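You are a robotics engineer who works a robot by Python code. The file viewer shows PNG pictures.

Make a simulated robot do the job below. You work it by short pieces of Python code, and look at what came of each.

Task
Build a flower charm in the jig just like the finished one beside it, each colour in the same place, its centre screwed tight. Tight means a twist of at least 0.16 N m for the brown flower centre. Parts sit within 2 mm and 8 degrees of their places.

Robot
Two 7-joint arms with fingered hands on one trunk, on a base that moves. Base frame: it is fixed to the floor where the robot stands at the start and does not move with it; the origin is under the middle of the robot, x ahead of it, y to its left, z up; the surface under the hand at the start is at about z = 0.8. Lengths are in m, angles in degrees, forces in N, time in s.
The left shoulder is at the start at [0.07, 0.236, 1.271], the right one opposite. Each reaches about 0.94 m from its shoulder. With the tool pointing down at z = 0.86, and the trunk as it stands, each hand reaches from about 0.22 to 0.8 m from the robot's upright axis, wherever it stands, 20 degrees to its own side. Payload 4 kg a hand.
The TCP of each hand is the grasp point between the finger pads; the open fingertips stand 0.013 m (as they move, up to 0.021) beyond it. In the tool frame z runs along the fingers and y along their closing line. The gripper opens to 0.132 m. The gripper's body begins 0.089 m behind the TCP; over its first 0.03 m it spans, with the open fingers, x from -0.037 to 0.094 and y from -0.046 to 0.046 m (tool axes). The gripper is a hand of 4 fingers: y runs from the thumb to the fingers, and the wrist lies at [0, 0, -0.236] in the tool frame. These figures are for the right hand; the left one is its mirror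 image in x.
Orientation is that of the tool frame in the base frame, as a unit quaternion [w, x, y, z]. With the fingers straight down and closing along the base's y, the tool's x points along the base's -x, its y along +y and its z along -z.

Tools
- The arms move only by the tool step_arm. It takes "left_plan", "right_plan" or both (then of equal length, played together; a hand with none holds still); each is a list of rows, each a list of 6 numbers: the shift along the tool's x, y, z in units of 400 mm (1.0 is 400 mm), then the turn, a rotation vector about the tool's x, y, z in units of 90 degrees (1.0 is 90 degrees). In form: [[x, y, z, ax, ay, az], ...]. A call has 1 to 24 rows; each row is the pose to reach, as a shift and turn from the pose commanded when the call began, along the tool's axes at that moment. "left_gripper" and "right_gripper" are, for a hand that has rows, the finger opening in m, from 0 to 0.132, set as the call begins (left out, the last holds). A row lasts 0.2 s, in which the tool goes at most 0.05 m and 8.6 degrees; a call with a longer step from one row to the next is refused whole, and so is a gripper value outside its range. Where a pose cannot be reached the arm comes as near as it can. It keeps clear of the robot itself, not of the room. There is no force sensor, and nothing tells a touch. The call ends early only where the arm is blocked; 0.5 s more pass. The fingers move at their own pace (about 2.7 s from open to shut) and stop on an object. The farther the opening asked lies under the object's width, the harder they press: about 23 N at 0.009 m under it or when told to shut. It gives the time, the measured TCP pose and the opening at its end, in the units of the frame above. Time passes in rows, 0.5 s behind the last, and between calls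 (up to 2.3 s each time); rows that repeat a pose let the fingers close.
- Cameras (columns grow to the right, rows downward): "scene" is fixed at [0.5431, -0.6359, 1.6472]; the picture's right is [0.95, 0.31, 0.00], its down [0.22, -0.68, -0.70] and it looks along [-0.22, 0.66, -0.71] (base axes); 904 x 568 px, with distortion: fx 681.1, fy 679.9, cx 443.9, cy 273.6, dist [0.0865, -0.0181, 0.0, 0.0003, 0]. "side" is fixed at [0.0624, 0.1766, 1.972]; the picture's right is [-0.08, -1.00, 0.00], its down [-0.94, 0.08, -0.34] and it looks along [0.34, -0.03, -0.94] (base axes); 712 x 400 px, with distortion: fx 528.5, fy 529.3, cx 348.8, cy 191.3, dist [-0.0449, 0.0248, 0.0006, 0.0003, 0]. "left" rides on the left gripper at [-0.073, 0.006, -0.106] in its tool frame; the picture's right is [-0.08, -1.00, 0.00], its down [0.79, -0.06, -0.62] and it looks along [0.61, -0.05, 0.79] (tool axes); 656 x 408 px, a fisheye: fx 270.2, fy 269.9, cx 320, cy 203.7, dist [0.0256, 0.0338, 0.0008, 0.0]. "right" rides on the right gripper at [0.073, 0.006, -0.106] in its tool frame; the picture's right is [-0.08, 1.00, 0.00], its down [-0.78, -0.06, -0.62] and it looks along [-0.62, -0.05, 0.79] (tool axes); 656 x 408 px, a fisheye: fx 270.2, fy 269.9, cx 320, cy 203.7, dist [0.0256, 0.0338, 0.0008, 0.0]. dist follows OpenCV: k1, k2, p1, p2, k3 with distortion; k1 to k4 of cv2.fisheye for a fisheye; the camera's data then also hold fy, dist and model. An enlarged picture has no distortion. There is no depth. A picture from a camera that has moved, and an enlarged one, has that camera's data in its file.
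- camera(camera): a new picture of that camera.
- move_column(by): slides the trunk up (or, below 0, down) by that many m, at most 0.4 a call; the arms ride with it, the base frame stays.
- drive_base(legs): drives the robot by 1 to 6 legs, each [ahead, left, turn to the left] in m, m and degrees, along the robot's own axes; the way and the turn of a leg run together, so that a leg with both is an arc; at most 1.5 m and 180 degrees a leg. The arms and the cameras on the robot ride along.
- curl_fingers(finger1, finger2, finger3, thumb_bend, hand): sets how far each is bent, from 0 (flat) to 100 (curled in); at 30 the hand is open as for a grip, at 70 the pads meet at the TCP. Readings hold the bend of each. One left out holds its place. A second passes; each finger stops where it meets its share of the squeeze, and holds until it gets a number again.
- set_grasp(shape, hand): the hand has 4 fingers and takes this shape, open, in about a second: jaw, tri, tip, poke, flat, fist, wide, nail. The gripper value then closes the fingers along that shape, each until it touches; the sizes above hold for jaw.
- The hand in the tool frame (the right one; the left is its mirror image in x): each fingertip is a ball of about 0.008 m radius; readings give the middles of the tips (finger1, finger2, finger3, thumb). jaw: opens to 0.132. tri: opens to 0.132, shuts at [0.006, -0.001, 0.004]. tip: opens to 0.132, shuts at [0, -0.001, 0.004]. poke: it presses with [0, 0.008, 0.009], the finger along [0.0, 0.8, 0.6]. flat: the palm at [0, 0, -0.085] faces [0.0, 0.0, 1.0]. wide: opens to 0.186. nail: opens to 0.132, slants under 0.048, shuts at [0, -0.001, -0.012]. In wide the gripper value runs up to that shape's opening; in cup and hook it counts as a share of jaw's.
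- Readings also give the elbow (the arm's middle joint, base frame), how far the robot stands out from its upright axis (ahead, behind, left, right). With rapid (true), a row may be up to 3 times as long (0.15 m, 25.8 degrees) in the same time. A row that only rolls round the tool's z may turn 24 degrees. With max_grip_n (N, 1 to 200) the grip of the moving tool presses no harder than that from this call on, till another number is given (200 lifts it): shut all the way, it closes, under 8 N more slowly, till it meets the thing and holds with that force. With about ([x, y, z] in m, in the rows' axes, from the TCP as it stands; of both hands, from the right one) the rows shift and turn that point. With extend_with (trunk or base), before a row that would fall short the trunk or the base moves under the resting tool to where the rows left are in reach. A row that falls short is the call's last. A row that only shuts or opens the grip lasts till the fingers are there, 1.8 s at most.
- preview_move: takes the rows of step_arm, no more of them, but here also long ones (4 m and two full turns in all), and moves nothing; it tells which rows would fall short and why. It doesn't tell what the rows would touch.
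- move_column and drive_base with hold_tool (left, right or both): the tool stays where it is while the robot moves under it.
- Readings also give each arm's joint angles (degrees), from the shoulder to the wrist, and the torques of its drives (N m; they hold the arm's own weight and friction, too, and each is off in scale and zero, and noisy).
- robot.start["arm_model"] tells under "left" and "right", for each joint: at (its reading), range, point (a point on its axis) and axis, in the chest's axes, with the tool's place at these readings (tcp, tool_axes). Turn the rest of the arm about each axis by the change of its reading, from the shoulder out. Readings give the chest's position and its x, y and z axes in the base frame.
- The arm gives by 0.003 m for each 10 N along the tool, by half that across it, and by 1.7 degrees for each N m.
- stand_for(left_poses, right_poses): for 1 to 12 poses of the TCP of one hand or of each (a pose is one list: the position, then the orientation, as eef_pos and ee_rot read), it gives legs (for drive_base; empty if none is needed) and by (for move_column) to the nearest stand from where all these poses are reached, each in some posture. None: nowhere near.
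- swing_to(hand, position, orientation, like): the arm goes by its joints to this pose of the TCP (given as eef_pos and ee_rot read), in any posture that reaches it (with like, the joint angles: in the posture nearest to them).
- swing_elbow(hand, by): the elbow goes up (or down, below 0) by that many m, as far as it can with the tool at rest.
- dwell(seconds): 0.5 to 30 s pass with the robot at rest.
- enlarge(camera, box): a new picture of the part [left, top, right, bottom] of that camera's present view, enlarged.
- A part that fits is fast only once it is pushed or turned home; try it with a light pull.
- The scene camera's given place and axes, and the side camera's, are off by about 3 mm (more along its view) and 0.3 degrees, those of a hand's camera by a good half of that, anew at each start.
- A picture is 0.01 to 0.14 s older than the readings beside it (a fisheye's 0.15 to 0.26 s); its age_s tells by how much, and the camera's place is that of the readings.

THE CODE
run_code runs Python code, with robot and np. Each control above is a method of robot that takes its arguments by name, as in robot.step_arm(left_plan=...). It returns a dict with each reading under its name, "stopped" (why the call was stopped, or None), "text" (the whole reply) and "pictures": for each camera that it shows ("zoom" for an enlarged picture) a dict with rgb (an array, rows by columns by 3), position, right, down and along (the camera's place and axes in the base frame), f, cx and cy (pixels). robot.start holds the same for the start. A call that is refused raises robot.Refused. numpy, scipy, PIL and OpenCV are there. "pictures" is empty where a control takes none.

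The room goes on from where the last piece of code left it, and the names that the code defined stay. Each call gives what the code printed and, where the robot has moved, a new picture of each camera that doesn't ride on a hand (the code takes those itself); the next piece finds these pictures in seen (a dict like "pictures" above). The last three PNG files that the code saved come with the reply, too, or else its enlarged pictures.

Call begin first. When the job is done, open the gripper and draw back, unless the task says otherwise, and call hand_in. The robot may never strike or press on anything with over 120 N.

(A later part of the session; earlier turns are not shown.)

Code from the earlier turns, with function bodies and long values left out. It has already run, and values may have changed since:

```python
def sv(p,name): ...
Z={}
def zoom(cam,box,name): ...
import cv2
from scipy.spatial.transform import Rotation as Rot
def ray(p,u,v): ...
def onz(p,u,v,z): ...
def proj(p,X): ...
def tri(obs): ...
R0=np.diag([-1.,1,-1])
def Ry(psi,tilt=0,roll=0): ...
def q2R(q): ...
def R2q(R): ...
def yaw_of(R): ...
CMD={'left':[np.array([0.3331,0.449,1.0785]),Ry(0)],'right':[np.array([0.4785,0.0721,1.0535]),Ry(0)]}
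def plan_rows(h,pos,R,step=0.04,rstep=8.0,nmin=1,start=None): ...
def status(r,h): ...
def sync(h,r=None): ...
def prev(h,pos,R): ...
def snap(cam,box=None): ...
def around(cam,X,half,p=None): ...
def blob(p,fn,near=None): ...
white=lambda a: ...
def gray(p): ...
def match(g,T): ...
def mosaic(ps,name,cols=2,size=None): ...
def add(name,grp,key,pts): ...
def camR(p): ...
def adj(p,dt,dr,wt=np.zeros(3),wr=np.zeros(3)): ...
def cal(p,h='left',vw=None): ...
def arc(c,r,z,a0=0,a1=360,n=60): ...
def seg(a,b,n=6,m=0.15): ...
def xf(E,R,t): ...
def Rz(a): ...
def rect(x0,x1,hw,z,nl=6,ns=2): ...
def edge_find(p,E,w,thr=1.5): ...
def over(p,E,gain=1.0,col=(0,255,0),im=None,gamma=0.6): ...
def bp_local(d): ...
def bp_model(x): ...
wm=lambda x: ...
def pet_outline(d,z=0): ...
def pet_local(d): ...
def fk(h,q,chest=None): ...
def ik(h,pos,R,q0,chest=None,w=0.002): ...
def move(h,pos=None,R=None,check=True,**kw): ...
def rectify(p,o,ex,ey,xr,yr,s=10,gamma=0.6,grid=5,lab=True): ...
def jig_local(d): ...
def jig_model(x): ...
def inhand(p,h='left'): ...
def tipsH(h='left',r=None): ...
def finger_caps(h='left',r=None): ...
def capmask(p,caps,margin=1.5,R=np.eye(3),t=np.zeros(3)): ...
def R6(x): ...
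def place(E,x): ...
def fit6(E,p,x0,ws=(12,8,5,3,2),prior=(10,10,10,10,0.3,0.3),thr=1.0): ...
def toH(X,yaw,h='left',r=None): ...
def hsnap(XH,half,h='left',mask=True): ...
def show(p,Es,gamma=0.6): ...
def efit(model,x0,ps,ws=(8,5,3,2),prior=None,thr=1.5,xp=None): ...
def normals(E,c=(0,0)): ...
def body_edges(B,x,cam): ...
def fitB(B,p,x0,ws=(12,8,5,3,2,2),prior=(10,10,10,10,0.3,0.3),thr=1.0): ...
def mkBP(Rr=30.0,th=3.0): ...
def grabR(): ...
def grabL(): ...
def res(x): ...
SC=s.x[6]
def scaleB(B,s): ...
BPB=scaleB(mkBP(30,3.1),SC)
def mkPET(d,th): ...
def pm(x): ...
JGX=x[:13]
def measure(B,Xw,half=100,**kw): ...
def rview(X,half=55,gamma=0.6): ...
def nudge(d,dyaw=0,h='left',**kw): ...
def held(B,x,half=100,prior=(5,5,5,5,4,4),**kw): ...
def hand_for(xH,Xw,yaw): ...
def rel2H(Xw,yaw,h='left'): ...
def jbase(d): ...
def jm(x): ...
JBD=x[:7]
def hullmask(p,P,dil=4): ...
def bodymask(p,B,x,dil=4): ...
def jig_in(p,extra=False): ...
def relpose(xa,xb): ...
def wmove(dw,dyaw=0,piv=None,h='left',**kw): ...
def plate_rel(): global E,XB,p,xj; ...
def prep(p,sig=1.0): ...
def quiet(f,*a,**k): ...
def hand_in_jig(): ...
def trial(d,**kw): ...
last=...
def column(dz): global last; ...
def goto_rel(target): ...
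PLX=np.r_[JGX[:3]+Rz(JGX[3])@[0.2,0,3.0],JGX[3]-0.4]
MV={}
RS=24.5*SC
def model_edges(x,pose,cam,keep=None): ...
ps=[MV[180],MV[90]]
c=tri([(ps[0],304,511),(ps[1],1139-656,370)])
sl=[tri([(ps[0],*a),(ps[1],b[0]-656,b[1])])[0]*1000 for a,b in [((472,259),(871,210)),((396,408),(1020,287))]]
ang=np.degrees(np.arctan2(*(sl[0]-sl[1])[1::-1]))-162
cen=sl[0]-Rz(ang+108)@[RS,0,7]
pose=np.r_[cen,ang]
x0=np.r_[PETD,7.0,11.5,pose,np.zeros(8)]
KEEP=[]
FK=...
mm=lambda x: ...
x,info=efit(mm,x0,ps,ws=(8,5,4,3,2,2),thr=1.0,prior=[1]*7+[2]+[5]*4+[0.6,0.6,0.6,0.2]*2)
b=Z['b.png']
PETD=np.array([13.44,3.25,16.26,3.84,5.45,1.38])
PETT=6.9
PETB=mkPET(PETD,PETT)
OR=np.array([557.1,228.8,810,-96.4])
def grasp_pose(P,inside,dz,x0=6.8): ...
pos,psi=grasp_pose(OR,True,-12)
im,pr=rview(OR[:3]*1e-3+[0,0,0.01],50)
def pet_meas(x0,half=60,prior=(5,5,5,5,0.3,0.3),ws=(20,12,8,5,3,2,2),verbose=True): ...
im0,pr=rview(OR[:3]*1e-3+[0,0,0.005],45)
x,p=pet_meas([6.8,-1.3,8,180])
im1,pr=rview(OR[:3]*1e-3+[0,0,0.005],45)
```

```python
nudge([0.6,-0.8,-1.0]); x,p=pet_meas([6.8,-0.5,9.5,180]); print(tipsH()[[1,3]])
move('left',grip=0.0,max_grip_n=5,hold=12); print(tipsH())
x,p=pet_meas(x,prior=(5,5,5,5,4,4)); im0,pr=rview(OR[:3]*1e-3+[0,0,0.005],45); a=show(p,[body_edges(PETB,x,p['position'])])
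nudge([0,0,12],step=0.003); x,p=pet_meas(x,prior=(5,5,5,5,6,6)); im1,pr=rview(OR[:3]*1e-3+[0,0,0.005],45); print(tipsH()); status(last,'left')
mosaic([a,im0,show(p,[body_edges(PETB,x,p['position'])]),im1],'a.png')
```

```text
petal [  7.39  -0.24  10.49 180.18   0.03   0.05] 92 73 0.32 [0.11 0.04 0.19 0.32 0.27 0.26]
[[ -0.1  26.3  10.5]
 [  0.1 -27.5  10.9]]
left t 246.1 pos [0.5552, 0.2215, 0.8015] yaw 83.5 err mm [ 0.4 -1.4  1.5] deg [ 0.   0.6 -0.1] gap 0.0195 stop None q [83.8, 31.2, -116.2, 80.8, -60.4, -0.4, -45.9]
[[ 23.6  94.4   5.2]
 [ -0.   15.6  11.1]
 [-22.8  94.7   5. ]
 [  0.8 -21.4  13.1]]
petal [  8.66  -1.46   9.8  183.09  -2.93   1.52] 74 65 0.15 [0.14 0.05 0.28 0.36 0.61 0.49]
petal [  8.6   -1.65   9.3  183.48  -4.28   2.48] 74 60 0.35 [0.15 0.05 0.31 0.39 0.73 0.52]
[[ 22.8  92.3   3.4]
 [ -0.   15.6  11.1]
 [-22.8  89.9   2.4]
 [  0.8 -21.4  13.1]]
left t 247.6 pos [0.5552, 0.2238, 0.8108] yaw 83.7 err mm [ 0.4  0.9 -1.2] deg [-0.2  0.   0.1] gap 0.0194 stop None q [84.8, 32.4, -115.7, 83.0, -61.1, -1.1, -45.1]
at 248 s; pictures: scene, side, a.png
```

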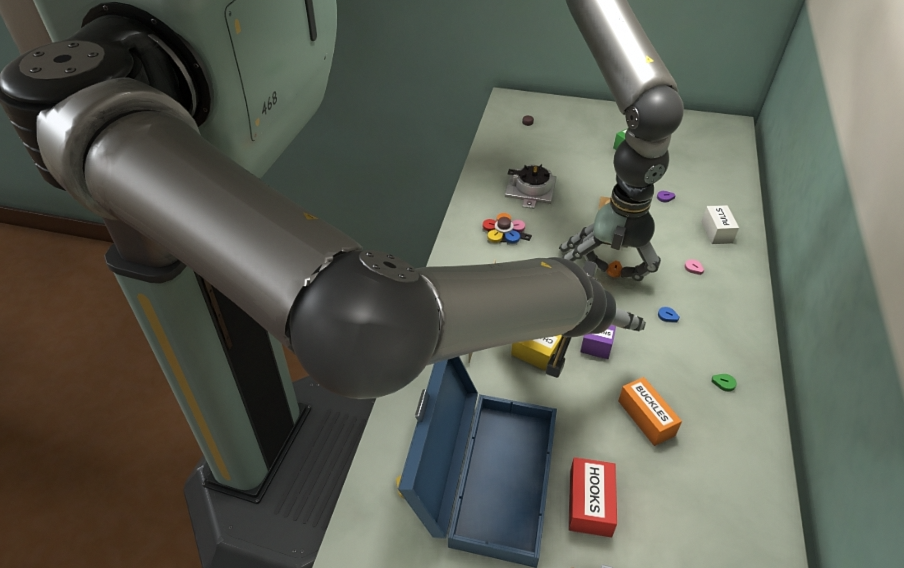

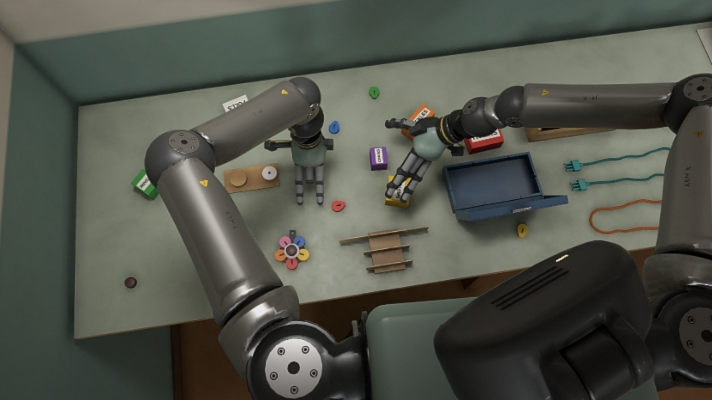

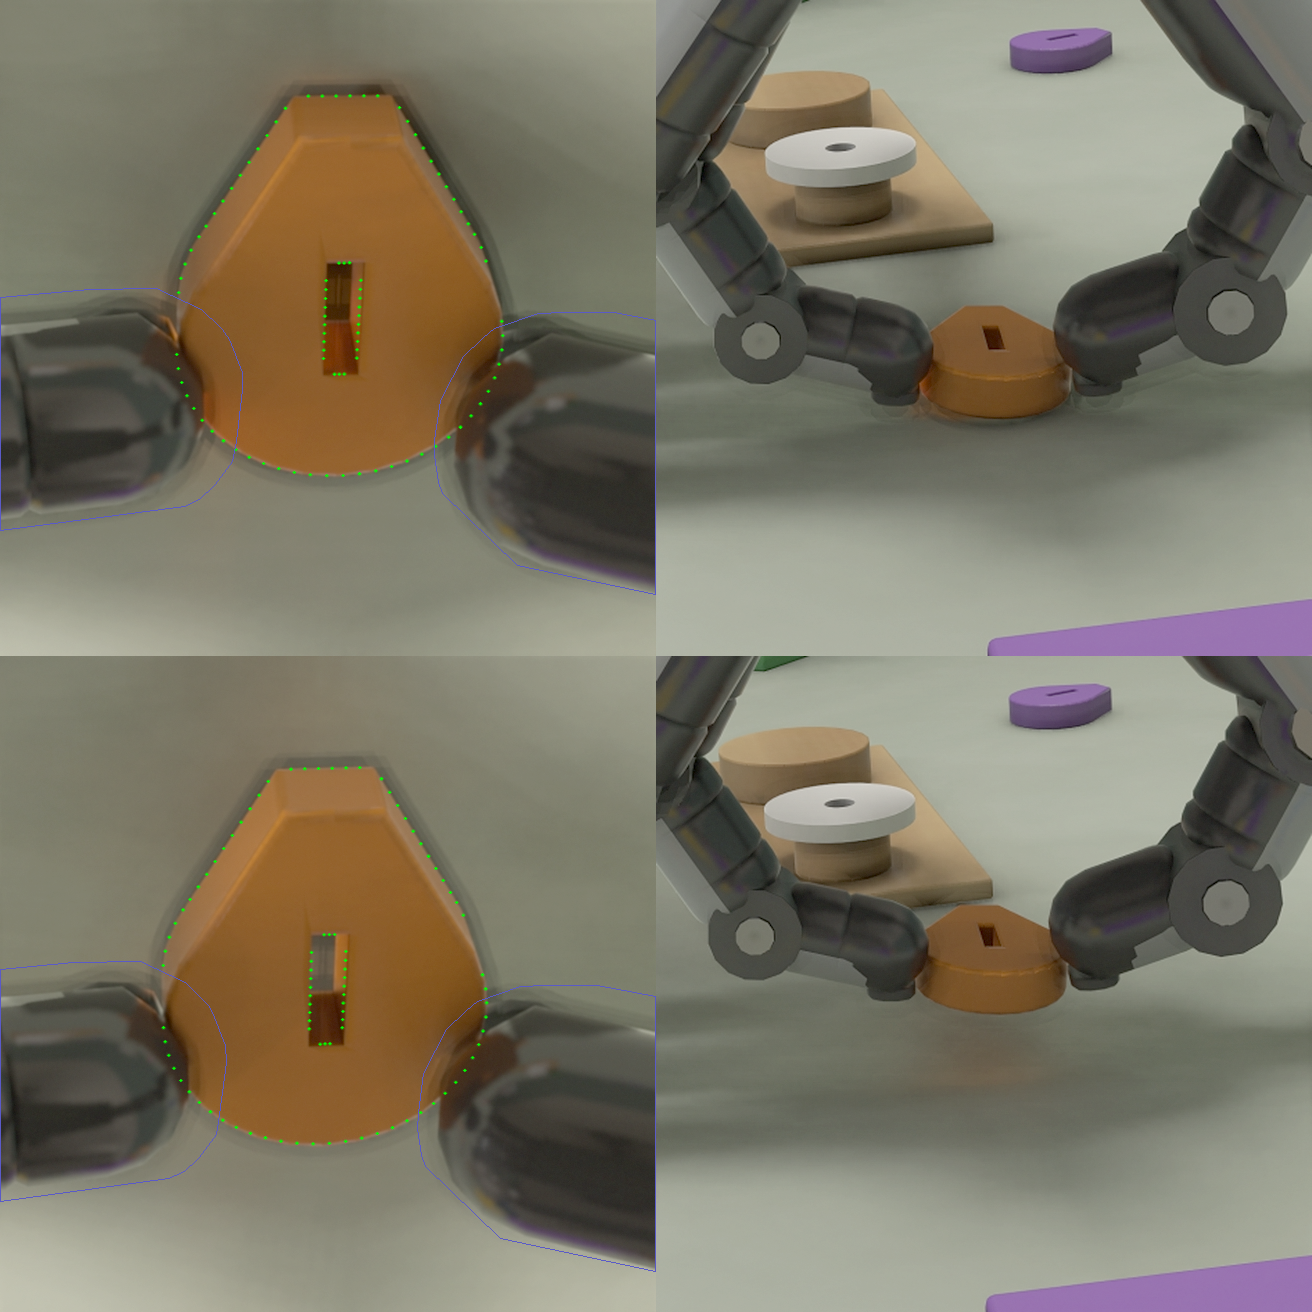

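```python
last=robot.dwell(seconds=3); XP,p=pet_meas(x,prior=(5,5,5,5,6,6))
ANG=dict(pink=36,orange=108,red=180,yellow=252,blue=324)
def seat(name,h):
    a=PLX[3]+ANG[name]; return PLX[:3]+Rz(a)@[RS,0,PETT+h],a
nudge([0,0,60],step=0.01)
pos,R=hand_for(XP,*seat('orange',45)); move('left',pos,R,step=0.02,rstep=5)
move('right',[0.44,0.20,0.93],Ry(103,-45)); move('right',[0.435,0.225,0.885],Ry(103,-45))
pos,R=hand_for(XP,*seat('orange',16)); move('left',pos,R,step=0.008,hold=3)
XP,p=pet_meas(XP,prior=(5,5,5,5,6,6))
pw=hsnap(rel2H(PLX[:3],PLX[3]),115)
im,pr=rview(PLX[:3]*1e-3+[0,0,0.003],48)
mosaic([show(p,[body_edges(PETB,XP,p['position'])]),im,show(pw,[])],'a.png')
```

```text
petal [  8.67  -1.95   9.59 183.43  -6.17   2.62] 73 63 0.4 [0.16 0.05 0.31 0.4  0.72 0.52]
left t 255.7 pos [0.3842, 0.3923, 0.8793] yaw 108.4 err mm [1.2 0.9 0.4] deg [-0.   0.2 -0.1] gap 0.0196 stop None q [91.6, 80.7, -115.7, 123.7, -64.0, -17.1, -32.2]
right t 257.3 pos [0.4426, 0.1963, 0.9263] yaw 103.0 err mm [ 2.6 -3.7 -3.7] deg [-0.3  0.2  0.1] gap 0.1321 stop None q [89.3, 8.6, -119.3, 92.1, -17.9, 12.6, -15.5]
right t 258.3 pos [0.4351, 0.2219, 0.8812] yaw 103.0 err mm [ 0.1 -3.1 -3.8] deg [-0.4  0.3  0.2] gap 0.1321 stop None q [83.6, 3.4, -120.4, 85.0, -16.6, 11.8, -17.7]
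left t 259.8 pos [0.3837, 0.3929, 0.8502] yaw 108.6 err mm [0.7 1.5 0.3] deg [0.1 0.4 0.1] gap 0.0198 stop None q [87.0, 78.5, -117.4, 120.5, -57.9, -19.5, -34.6]
petal [  8.72  -1.76   9.38 183.27  -5.56   2.66] 75 61 0.25 [0.15 0.05 0.31 0.37 0.68 0.53]
Traceback (most recent call last):
  File "code45", line 12, in <module>
    mosaic([show(p,[body_edges(PETB,XP,p['position'])]),im,show(pw,[])],'a.png')
    ~~~~~~^^^^^^^^^^^^^^^^^^^^^^^^^^^^^^^^^^^^^^^^^^^^^^^^^^^^^^^^^^^^^^^^^^^^^^
  File "code12", line 7, in mosaic
    h=max(i.shape[0] for i in ims); w=max(i.shape[1] for i in ims); rows=(len(ims)+cols-1)//cols
  File "code12", line 7, in <genexpr>
    h=max(i.shape[0] for i in ims); w=max(i.shape[1] for i in ims); rows=(len(ims)+cols-1)//cols
          ^^^^^^^
AttributeError: 'NoneType' object has no attribute 'shape'
at 260 s; pictures: scene, side, 498_zoom.png, 499_zoom.png, 501_zoom.png
```

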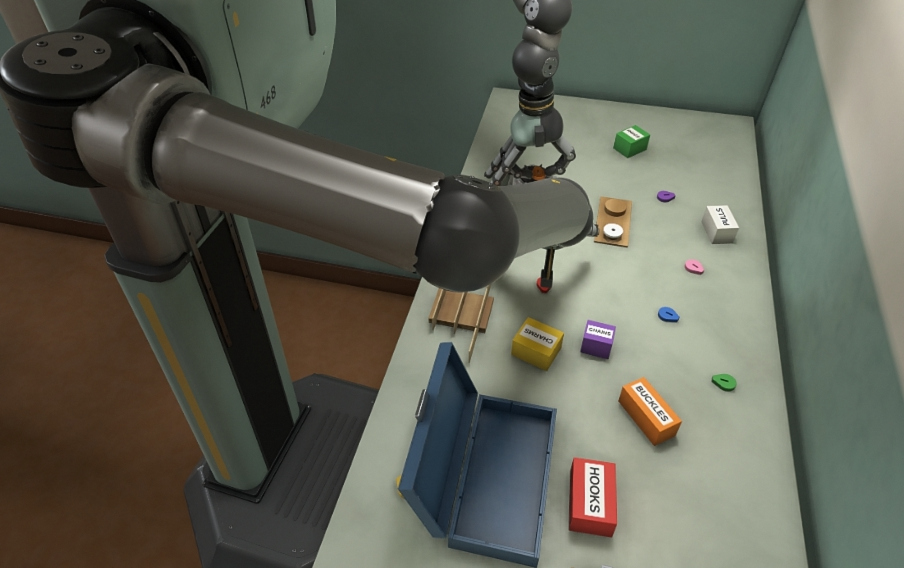

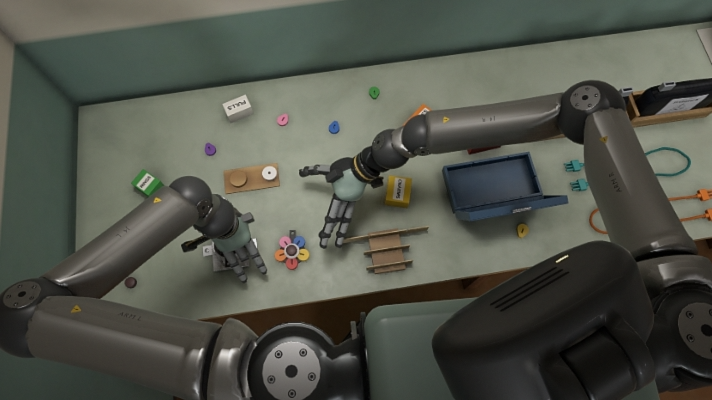

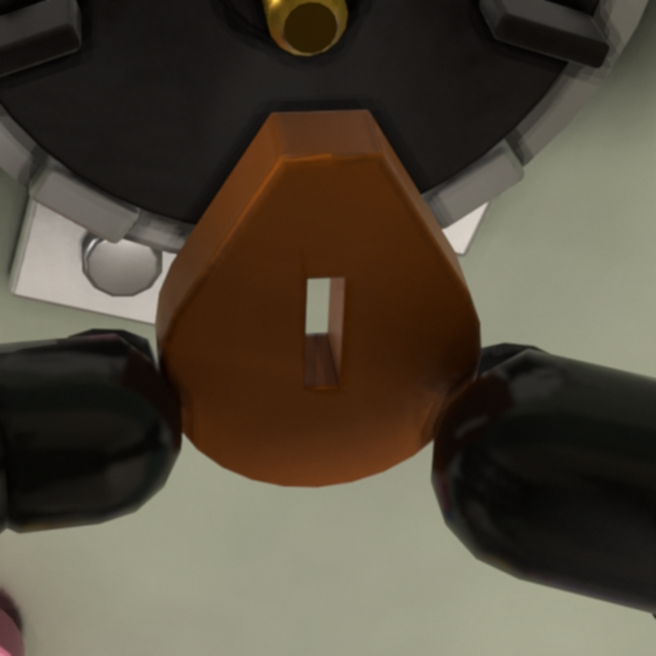

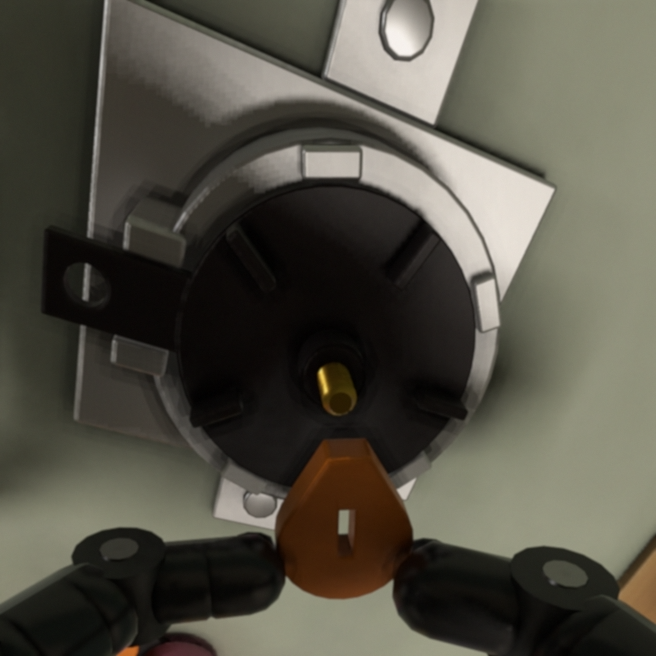

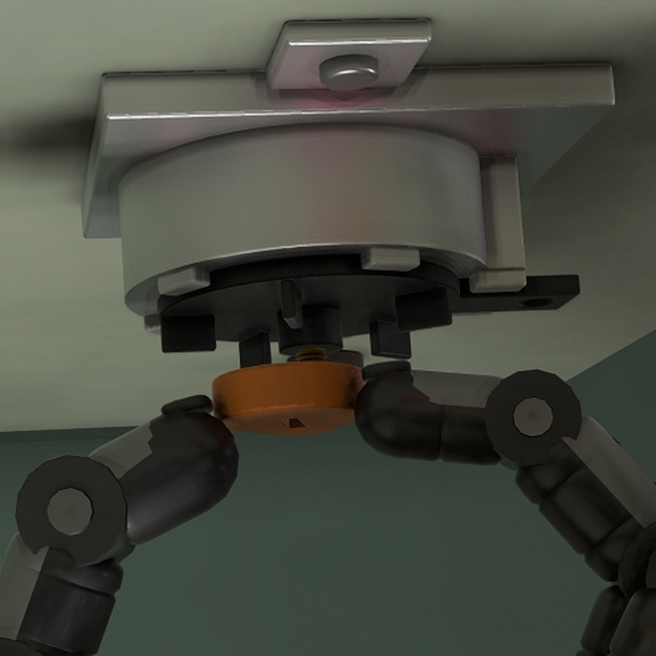

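```python
from scipy.spatial import ConvexHull
def prism(P,z0,z1): P=np.array(P)[:,:2]; return np.r_[np.c_[P,np.full(len(P),z0)],np.c_[P,np.full(len(P),z1)]]
def boxp(x0,x1,y0,y1,z0,z1): return prism([(x0,y0),(x1,y0),(x1,y1),(x0,y1)],z0,z1)
def hull_eq(P): return np.unique(np.round(ConvexHull(P).equations,5),axis=0)
def eq_xf(Q,x):
    R=R6(x); n=Q[:,:3]@R.T; return np.c_[n,Q[:,3]-n@np.array(x[:3])]
def visible(E,cam,Qs,shrink=0.12):
    P=E[:,:3]; D=np.array(cam)*1000-P; vis=np.ones(len(P),bool)
    for Q in Qs:
        a=P@Q[:,:3].T+Q[:,3]+shrink; b=D@Q[:,:3].T
        with np.errstate(divide='ignore',invalid='ignore'): t=-a/b
        lo=np.where(b<0,t,-np.inf).max(1); hi=np.where(b>0,t,np.inf).min(1)
        vis&=~(np.maximum(lo,0)<np.minimum(hi,1))
    return vis
def vline(x,y,z0,z1,n=4): return seg((x,y,z0),(x,y,z1),n,0.2)
def cyl_sil(cam,c,r,z0,z1,n=5):
    d=np.array(cam[:2])*1000-np.array(c); a=np.arctan2(d[1],d[0]); b=np.arccos(min(1,r/np.linalg.norm(d)))
    return np.concatenate([vline(c[0]+r*np.cos(a+s*b),c[1]+r*np.sin(a+s*b),z0,z1,n) for s in (1,-1)])
def at(a): return np.r_[0,0,0,a,0,0]
PQ=[hull_eq(prism(arc((0,0),29.1,0,n=36),-3,0)),hull_eq(boxp(25,51.7,-6.8,6.8,-3,0)),hull_eq(prism(arc((0,0),5.8,0,n=12),0,7.5)),hull_eq(prism(arc((0,0),2.9,0,n=12),0,19.4))]
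PQ+=[eq_xf(hull_eq(boxp(18.9,28.6,-0.9,0.9,0,6.7)),at(36+72*k)) for k in range(5)]
JS=1.005; jd=JGX[4:]*JS; jb=JBD*JS
JQ=[hull_eq(prism(arc((0,0),jd[0],0,n=36),jb[3],0)),hull_eq(boxp(jb[0],jb[1],-jb[2],jb[2],jb[3]-8,jb[3])),hull_eq(boxp(25,jd[6],-jd[8],jd[8],jb[3],0))]
JQ+=[eq_xf(hull_eq(boxp(jd[1],jd[2],-jd[3],jd[3],0,jd[4])),at(a)) for a in (72,144,216,288)]+[hull_eq(boxp(jd[5],jd[6],s*jd[7],s*jd[8],0,jd[4])) for s in (1,-1)]
JE=np.r_[jig_local(jd),jbase(jb)[:64],arc((0,0),jd[0],jb[3],25,335,50)]
PETQ=hull_eq(prism(pet_outline(PETD)[::2].tolist()+[[-PETD[2],PETD[3],0,0,0,0],[-PETD[2],-PETD[3],0,0,0,0]],-PETT,0))
SEATED={}; JREL=np.r_[-0.2,0,-3.0,0.4,0,0]
def rib_pose(name,h=0): return np.r_[Rz(ANG[name])@[RS,0,PETT+h],ANG[name],0,0]
def pet_edges(x,cam):
    E=body_edges(PETB,x,cam); c=R6(x).T@(np.array(cam)*1000-x[:3]); ex=[]
    if np.degrees(np.arctan2(c[2],np.linalg.norm(c[:2])))<30:
        E=E[:66]; o=pet_outline(PETD)[:40]; fc=((c-o[:,:3])*normals(o,(2,0))).sum(1)>0
        ex=[cyl_sil(c*1e-3,(PETD[1],0),PETD[0],-PETT,0,6)]
        ex=[e[e[:,0]>PETD[1]-5.5] for e in ex]
    return np.concatenate([E]+[place(e,x) for e in ex])
def scene_edges(cam,occ=()):
    Qs=PQ+[eq_xf(Q,JREL) for Q in JQ]+[eq_xf(PETQ,x) for x in list(SEATED.values())]; Qo=[eq_xf(PETQ,x) for x in occ]
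    EP=np.r_[body_edges(BPB,np.zeros(6),cam),cyl_sil(cam,(0,0),2.85,9,17,6)]
    for x in SEATED.values(): EP=np.r_[EP,pet_edges(x,cam)]
    EJ=np.r_[JE,cyl_sil(cam,(0,0),jd[0],jb[3],0,8)]
    vp=visible(EP,cam,Qs,0.3)&visible(EP,cam,Qo,-0.7); EJw=place(EJ,JREL); vj=visible(EJw,cam,Qs,0.3)&visible(EJw,cam,Qo,-0.7)
    return EP[vp],EJ[vj]
def to_frame(p,x):
    q={k:v for k,v in p.items()}; R=R6(x); q['position']=R.T@(np.array(p['position'])-np.array(x[:3])*1e-3); q['right'],q['down'],q['along']=(R.T@camR(p)).T; return q
def compose(xa,xb):
    R=R6(xa)@R6(xb); yw=np.degrees(np.arctan2(R[1,0]-R[0,1],R[0,0]+R[1,1]))
    return np.r_[xa[:3]+R6(xa)@xb[:3],yw,Rot.from_matrix(Rz(yw).T@R).as_rotvec(degrees=True)[:2]]
def fit_scene(p,x0,occ=(),ws=(8,5,3,2,2),prior=(3,3,3,1,0.2,0.2),jp=0.15):
    xp=np.r_[x0,0,0,0]; x=xp.copy()
    for w in ws:
        EP,EJ=scene_edges(to_frame(p,x[:6])['position'],occ)
        m=lambda y:place(np.r_[EP,place(EJ,JREL+[y[6],y[7],0,y[8],0,0])],y[:6])
        x,info=efit(m,x,[p],ws=(w,),prior=list(prior)+[jp,jp,2*jp],thr=1.0,xp=xp)
    return x,info,m(x)
def left_caps_world():
    Rh=CMD['left'][1]@R0; return finger_caps('left'),Rh,np.array(last['left_eef_pos'])*1000
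RFIX=np.zeros(6)
def look(name,verbose=True,right=True):
    global XP,RFIX,DBG
    xs0=rel2H(PLX[:3],PLX[3]); pw=hsnap(xs0,115); pt=hsnap(XP,60)
    XP,i0=fitB(PETB,pt,XP,ws=(12,8,5,3,2,2),prior=(3,3,0.7,3,2,2))
    xs,i1,Es=fit_scene(pw,xs0,[relpose(XP,xs0)]); rel=relpose(XP,xs[:6]); ptP=to_frame(pt,xs[:6]); ims=[show(pw,[Es])]; rel1=rel.copy(); ps=[ptP]; i2=None
    if right:
        pr=around('right',PLX[:3]*1e-3+[0,0,-0.003],48); caps,Rh,t=left_caps_world()
        xr0=np.r_[PLX,0,0]+RFIX; pr['mask']=capmask(pr,caps,2.0,Rh,t+RFIX[:3])
        xr,i2,Er=fit_scene(pr,xr0,[rel],ws=(16,12,8,5,3,2,2),prior=(3,3,3,0.4,0.3,0.3),jp=0.05); RFIX=xr[:6]-np.r_[PLX,0,0]
        prP=to_frame(pr,xr[:6]); ps.append(prP); xp=rel.copy()
        Qs=PQ+[eq_xf(PETQ,x) for x in SEATED.values()]
        for w in (8,5,3,2,2):
            L=[]
            for q in ps:
                E=pet_edges(rel,q['position']); E=E[visible(E,q['position'],Qs,-0.2)]; L.append(xf(E-np.r_[rel[:3],0,0,0],R6(rel).T,0))
            rel,i3=efit(lambda y:[place(E,y) for E in L],rel,ps,ws=(w,),prior=(3,3,3,3,4,4),thr=1.0,xp=xp)
        ims.append(np.rot90(show(prP,[xf(Er-np.r_[xr[:3],0,0,0],R6(xr[:6]).T,0),place(L[1],rel)]),2)); XP=compose(xs[:6],rel)
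    rib=place(rect(-4.85,4.85,0.9,6.7-PETT),rib_pose(name))
    ims.append(show(ptP,[pet_edges(rel,ptP['position']),rib]))
    if right: ims.append(np.rot90((255*(pr['rgb']/255.)**0.6).astype(np.uint8),2))
    d=relpose(rel,rib_pose(name)); d1=relpose(rel1,rib_pose(name)); bot=d[:3]+R6(d)@[0,0,-PETT]+[0,0,PETT]
    DBG=dict(ims=ims,xs=xs,rel=rel,pt=ptP,pr=prP if right else None)
    if verbose: print('slot bottom',np.round(bot,2),'ang',np.round(d[3:],1),'| left only',np.round(d1,1),'| jig',np.round(xs[6:],2),'inl',i1['inl'],i1['n'],i2 and (i2['inl'],i2['n']),'XP',np.round(XP,1))
    return np.r_[bot,d[3:]]
d=look('orange'); print(RFIX); mosaic(DBG['ims'],'a.png')
```

```text
slot bottom [-0.08  1.18 17.26] ang [0.5 0.5 2.1] | left only [-0.2  1.  18.   0.2  0.6  0. ] | jig [-0.05  0.07  0.16] inl 245 392 (165, 308) XP [   8.4   -1.8    8.6 -176.5   -5.7    4.7]
[ 1.2978  2.2638 -2.3888 -0.0747  0.3969  0.1228]
at 260 s; pictures: a.png
```

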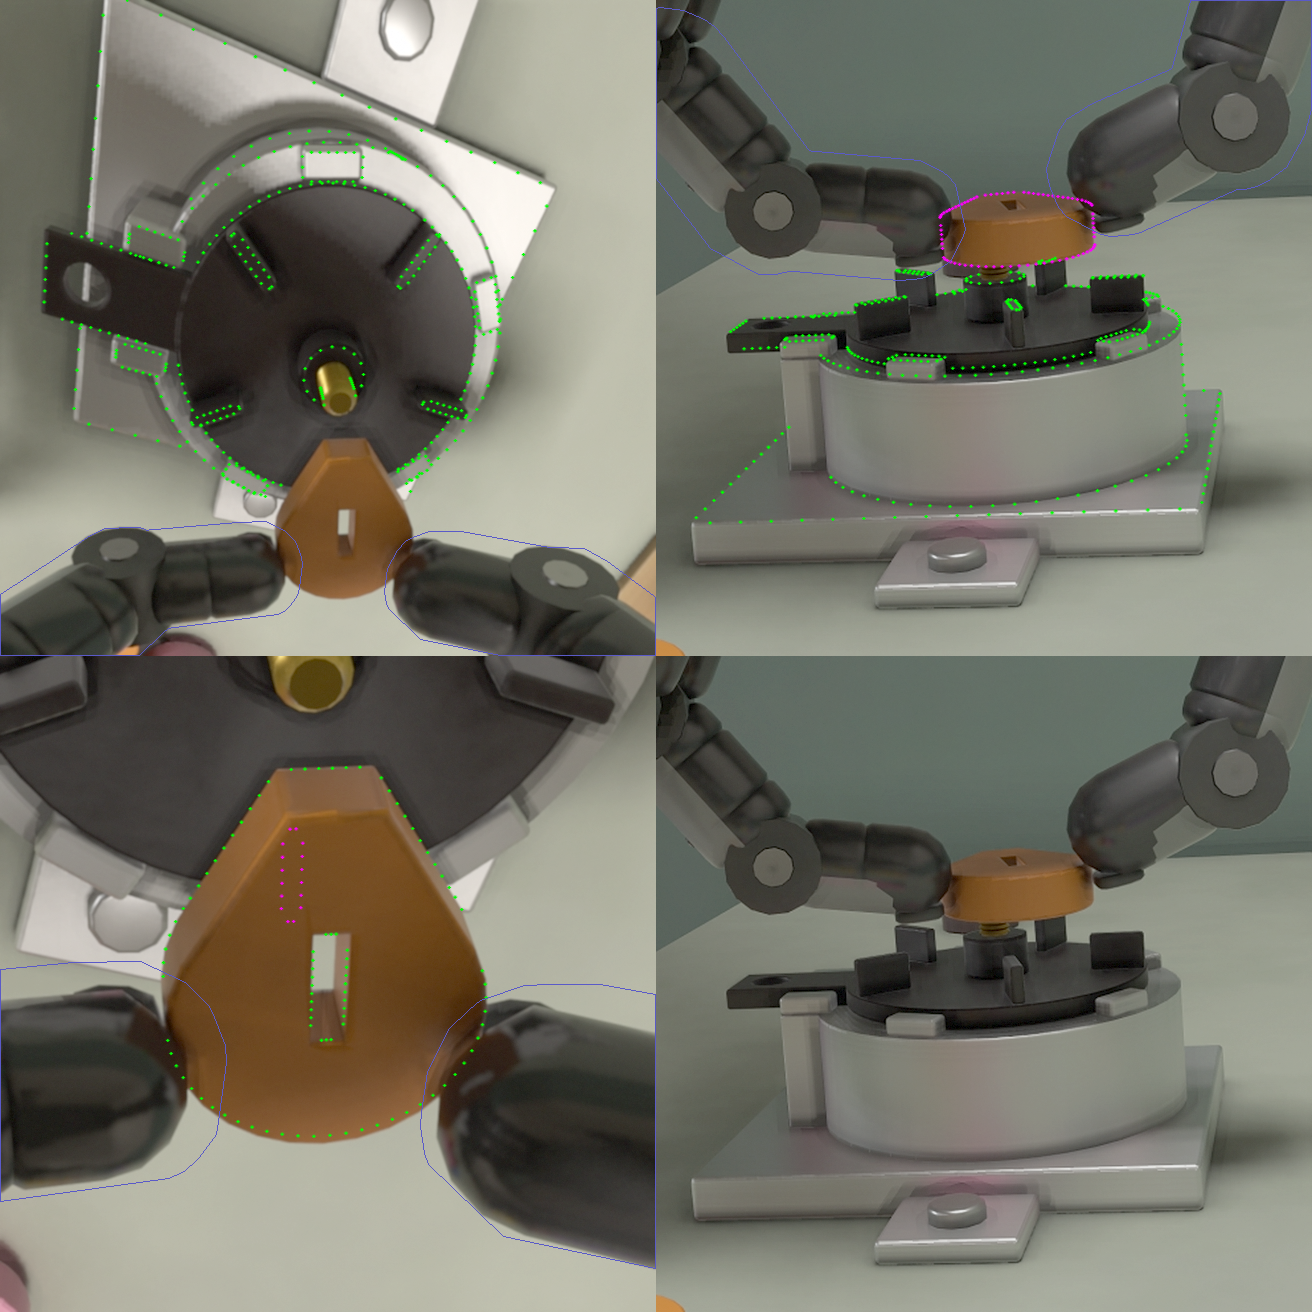

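```python
ps=[DBG['pt'],DBG['pr']]; rel=DBG['rel'].copy(); y=np.r_[rel,1,1]; yp=y.copy()
for w in (8,5,3,2,2):
    L=[]
    for q in ps:
        E=pet_edges(y[:6],q['position']); E=E[visible(E,q['position'],PQ,-0.2)]; L.append(xf(E-np.r_[y[:3],0,0,0],R6(y).T,0))
    m=lambda y:[place(E*[y[6],y[6],y[7],1,1,1],y[:6]) for E in L]
    y,i3=efit(m,y,ps,ws=(w,),prior=(3,3,3,3,4,4,0.03,0.1),thr=1.0,xp=yp)
print(y,i3,relpose(y[:6],rib_pose('orange')))
a=show(ps[0],[m(y)[0]]); b=np.rot90(show(ps[1],[m(y)[1]]),2)
b=cv2.resize(np.ascontiguousarray(b[150:370,250:470]),(656,656),interpolation=cv2.INTER_CUBIC)
mosaic([a,b],'a.png')
```

```text
[ -8.5406  22.5879  24.4407 108.151    0.4161   0.9667   1.0053   1.0691] {'n': 120, 'inl': 92, 'med': 0.39, 'sd': array([0.06, 0.08, 0.11, 0.4 , 0.48, 0.37])} [ 0.3497  1.1425 17.5407  0.151   0.4161  0.9667]
at 260 s; pictures: a.png
```

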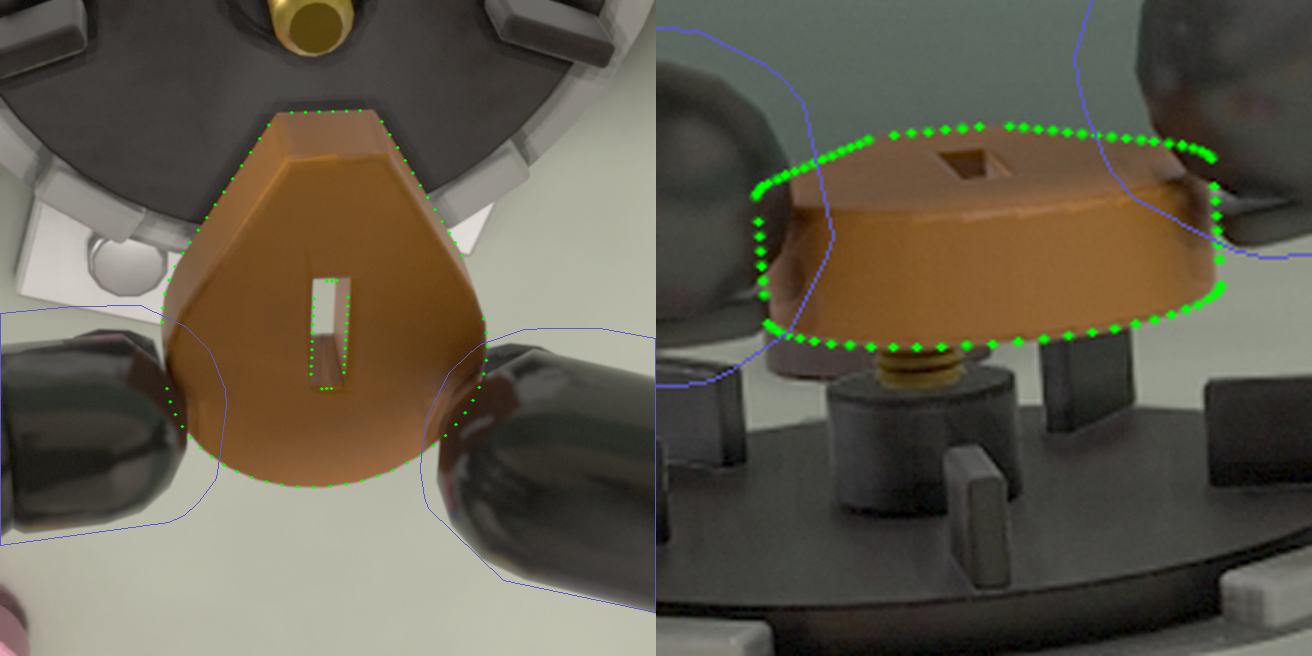

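```python
PETD=PETD*1.005; PETT=7.38; PETB=mkPET(PETD,PETT)
PETQ=hull_eq(prism(pet_outline(PETD)[::2].tolist()+[[-PETD[2],PETD[3],0,0,0,0],[-PETD[2],-PETD[3],0,0,0,0]],-PETT,0))
def level(name,d,gain=1.0):
    Rw=Rz(PLX[3]+ANG[name]); dR=Rw@R6(np.r_[0,0,0,d[3:]*gain]).T@Rw.T
    c=CMD['left'][1]@R0@(XP[:3]-[0,0,PETT])*1e-3
    move('left',CMD['left'][0]+c-dR@c,dR@CMD['left'][1],hold=3,verbose=False,rstep=2)
ER=[]
def note_err(name,d): ER.append(Rz(PLX[3]+ANG[name])@d[:3]-CMD['left'][0]*1000)
def aim(name,t,rec=True,n=5,**kw):
    c=Rz(PLX[3]+ANG[name])@np.array(t,float)-np.mean(ER[-n:],0)
    wmove(c-CMD['left'][0]*1000,**kw); print(t,end=' -> '); d=look(name)
    if rec: note_err(name,d)
    return d
d=look('orange'); level('orange',d); d=look('orange'); note_err('orange',d)
for z in (12,10.3,8.8): d=aim('orange',[0,0,z])
mosaic(DBG['ims'],'a.png')
```

```text
slot bottom [ 0.31  1.23 16.94] ang [0.2 0.6 1. ] | left only [ 0.4  1.2 16.9  0.2  0.4  0.6] | jig [-0.05  0.07  0.15] inl 246 392 (183, 299) XP [   8.1   -1.8    8.7 -176.8   -5.6    3.5]
slot bottom [ 0.11  1.41 16.56] ang [ 0.3  0.  -0. ] | left only [ 0.1  1.4 16.6  0.2 -0.2 -0.5] | jig [-0.03  0.06  0.19] inl 240 388 (176, 286) XP [   8.1   -1.9    8.7 -176.8   -5.5    3.6]
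[0, 0, 12] -> slot bottom [-0.15 -0.32 12.44] ang [0.3 0.  0.2] | left only [-0.2 -0.3 12.4  0.2 -0.1 -0.4] | jig [-0.02  0.07  0.21] inl 233 382 (154, 250) XP [   8.1   -1.8    8.8 -176.7   -5.5    3.8]
[0, 0, 10.3] -> slot bottom [-0.26 -0.3  10.39] ang [ 0.3 -0.1  0.2] | left only [-0.  -0.2  9.9  0.1 -0.1 -0.5] | jig [-0.03  0.09  0.16] inl 229 387 (111, 205) XP [   8.3   -1.8    9.1 -176.7   -5.7    3.7]
[0, 0, 8.8] -> slot bottom [ 0.21 -0.09  9.43] ang [ 0.2 -0.1  0. ] | left only [ 0.4 -0.   9.1  0.2 -0.  -0.2] | jig [-0.05  0.1   0.15] inl 236 386 (109, 202) XP [   8.4   -1.8    9.3 -176.7   -5.7    3.6]
at 264 s; pictures: scene, side, a.png
```

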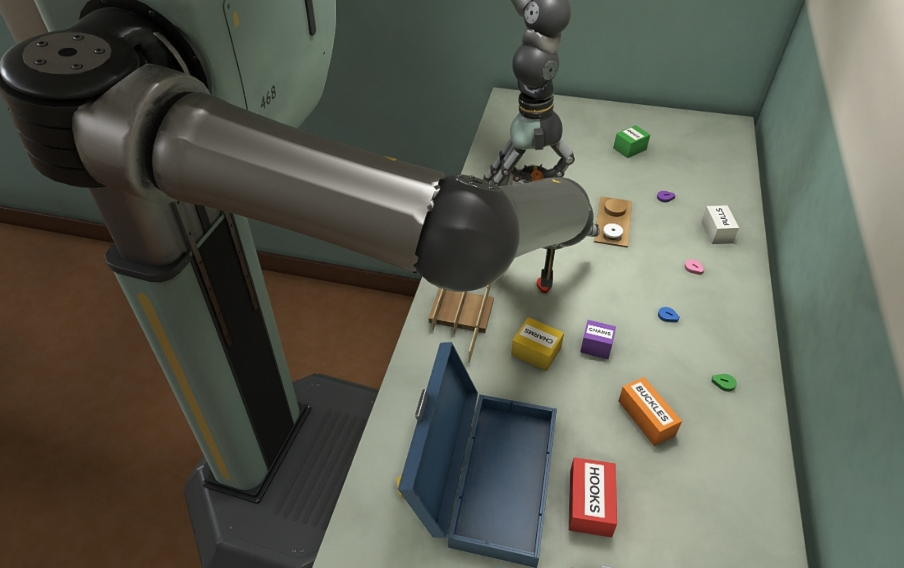

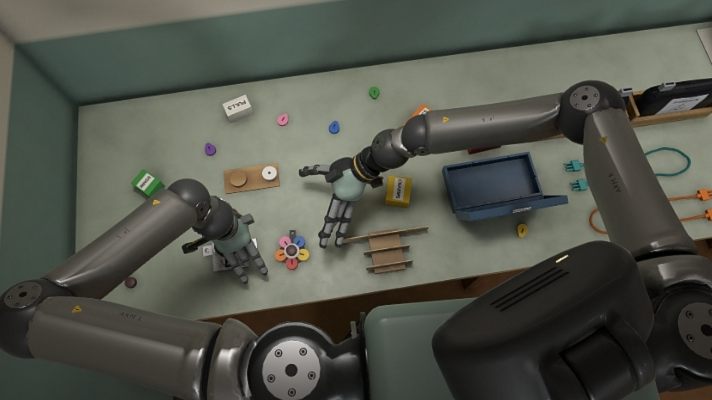

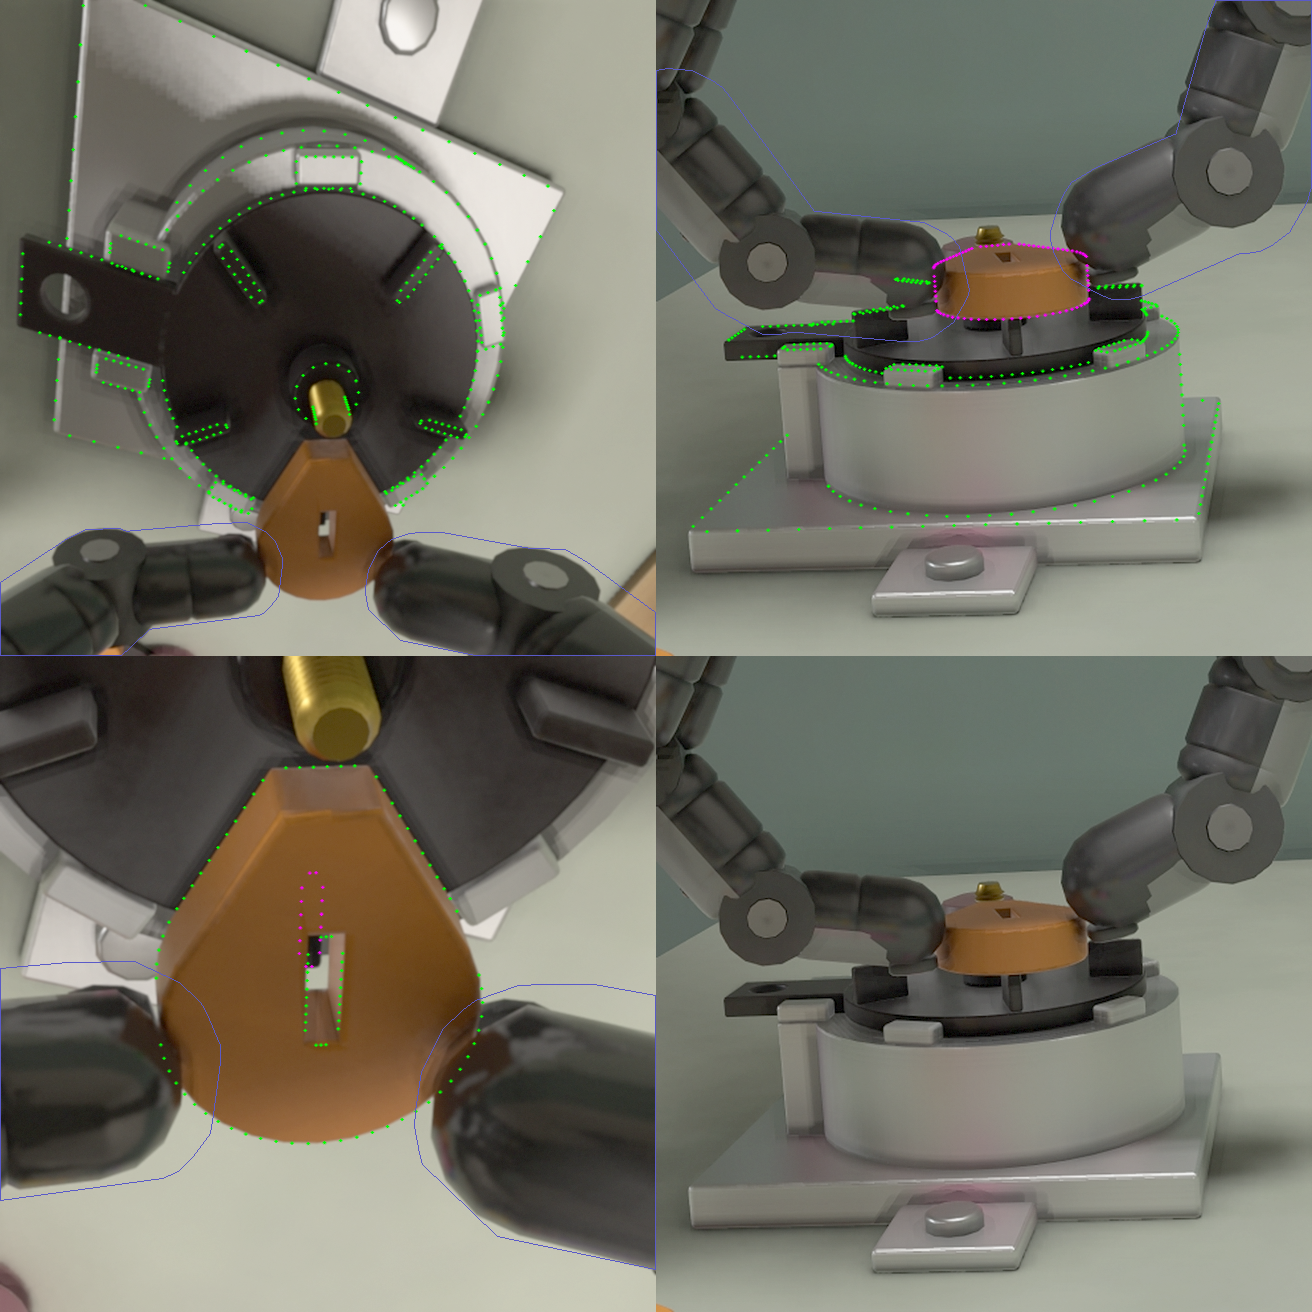

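```python
d=aim('orange',[0,0,7.4])
d=aim('orange',[0,0,5.6],rec=False)
mosaic(DBG['ims'],'a.png')
```

```text
[0, 0, 7.4] -> slot bottom [ 0.45 -0.18  8.03] ang [0.  0.8 0.3] | left only [ 1.  -0.1  7.2 -0.3  0.3 -0.2] | jig [-0.   -0.02 -0.27] inl 240 378 (100, 187) XP [   8.7   -1.7    9.7 -176.5   -4.8    3.9]
[0, 0, 5.6] -> slot bottom [-0.42 -0.45  5.87] ang [ 0.4  1.9 -0.7] | left only [-0.2 -0.6  5.4  0.7  1.6  0.7] | jig [-0.12 -0.07  0.22] inl 184 370 (112, 165) XP [   8.7   -1.3    9.6 -176.8   -3.6    3. ]
at 265 s; pictures: scene, side, a.png
```

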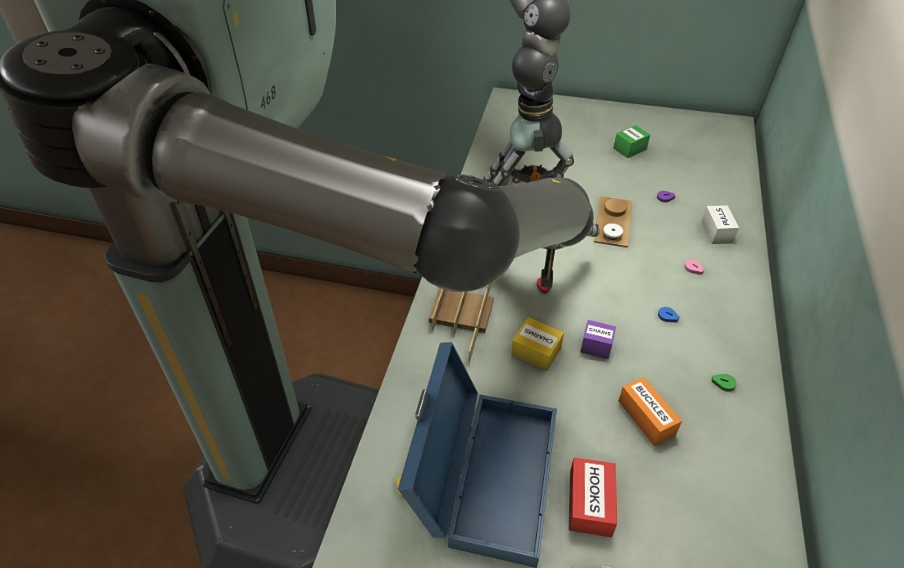

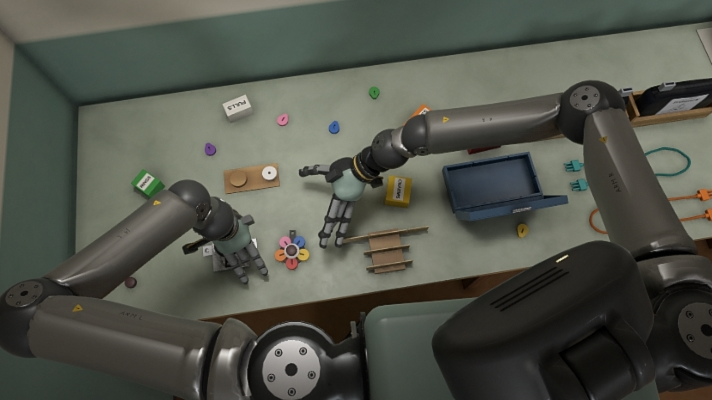

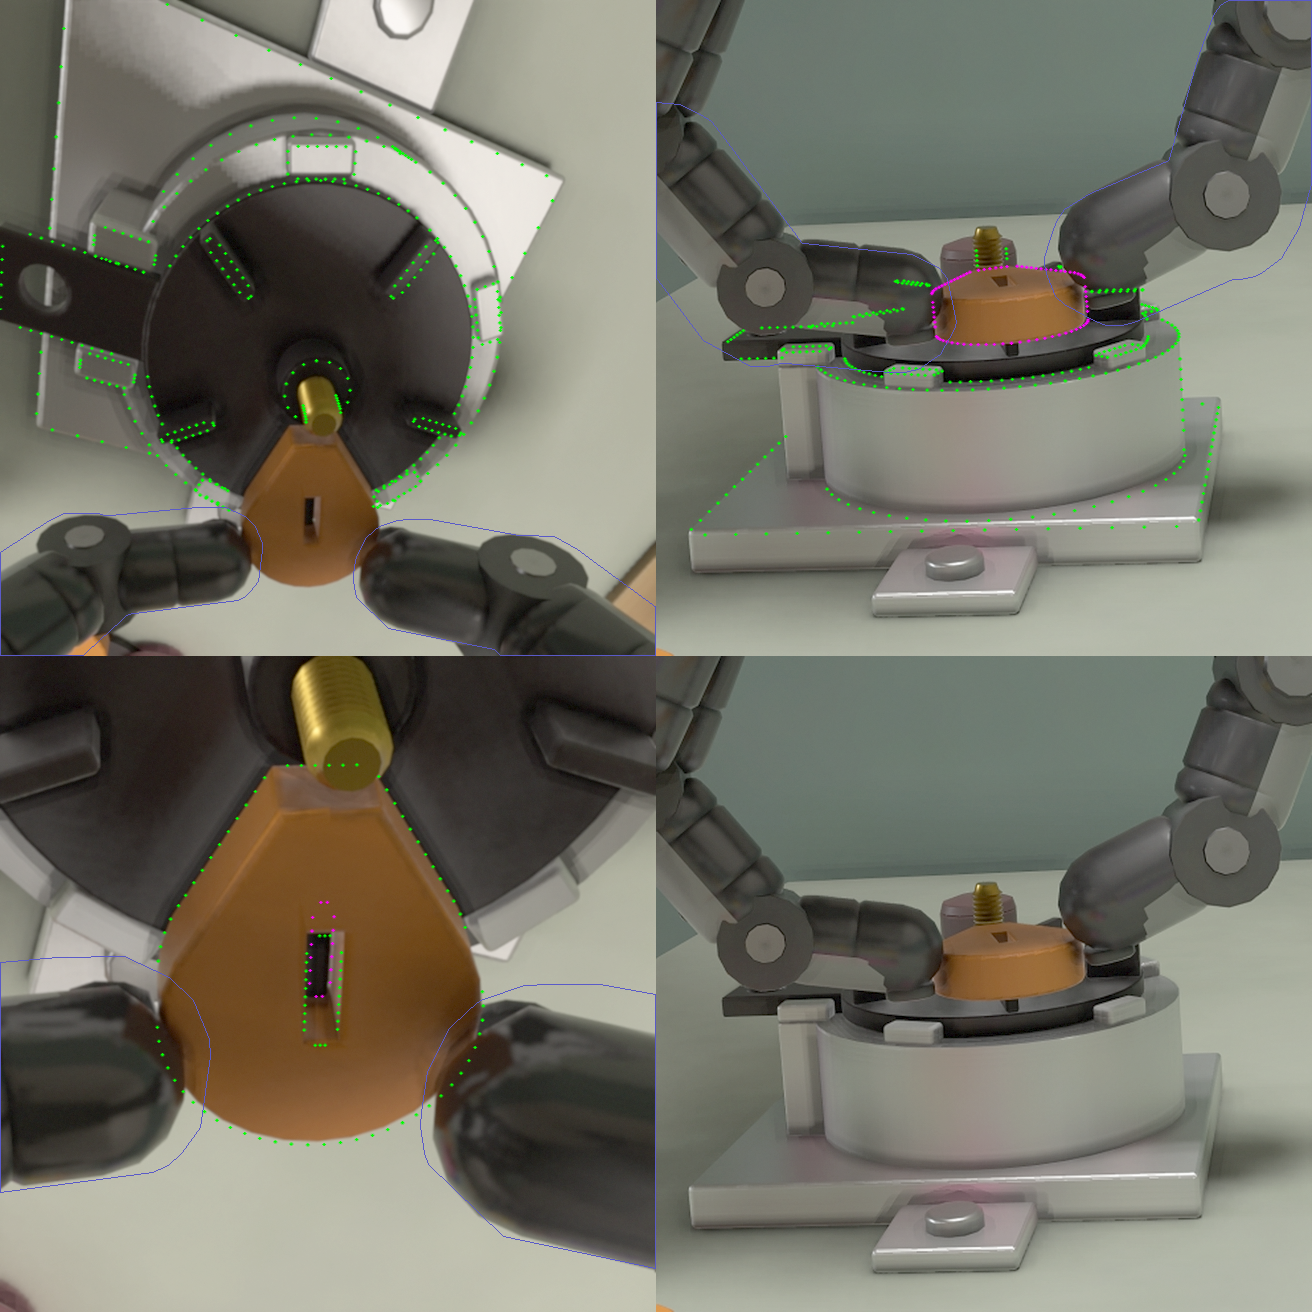

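```python
d=aim('orange',[0,0.1,3.0],rec=False); a=DBG['ims'][2:]
d=aim('orange',[0,0.1,0.6],rec=False)
mosaic(a+DBG['ims'][2:],'a.png'); print(last['left_joint torques'],tipsH())
```

```text
[0, 0.1, 3.0] -> slot bottom [-0.15 -1.26  2.25] ang [-0.7  1.3  0.2] | left only [ 0.7 -1.3  1.2 -0.4 -0.  -0.1] | jig [-0.09  0.06  0.28] inl 164 347 (73, 144) XP [   9.3   -1.4   10.  -177.5   -4.2    3.6]
[0, 0.1, 0.6] -> slot bottom [-0.34 -1.26 -0.02] ang [0.8 0.7 0.6] | left only [-0.2 -1.3  0.1  0.   1.6  1. ] | jig [-0.08  0.08  0.35] inl 172 343 (81, 128) XP [   8.4   -1.2    9.  -176.4   -4.7    4.2]
[9.74, 2.15, 8.9, -0.31, 0.05, -0.06, 0.0] [[ 23.5  90.    1.1]
 [ -0.2  16.2  10.3]
 [-22.8  89.9   2.4]
 [ -0.1 -20.4  13.3]]
at 267 s; pictures: scene, side, a.png
```

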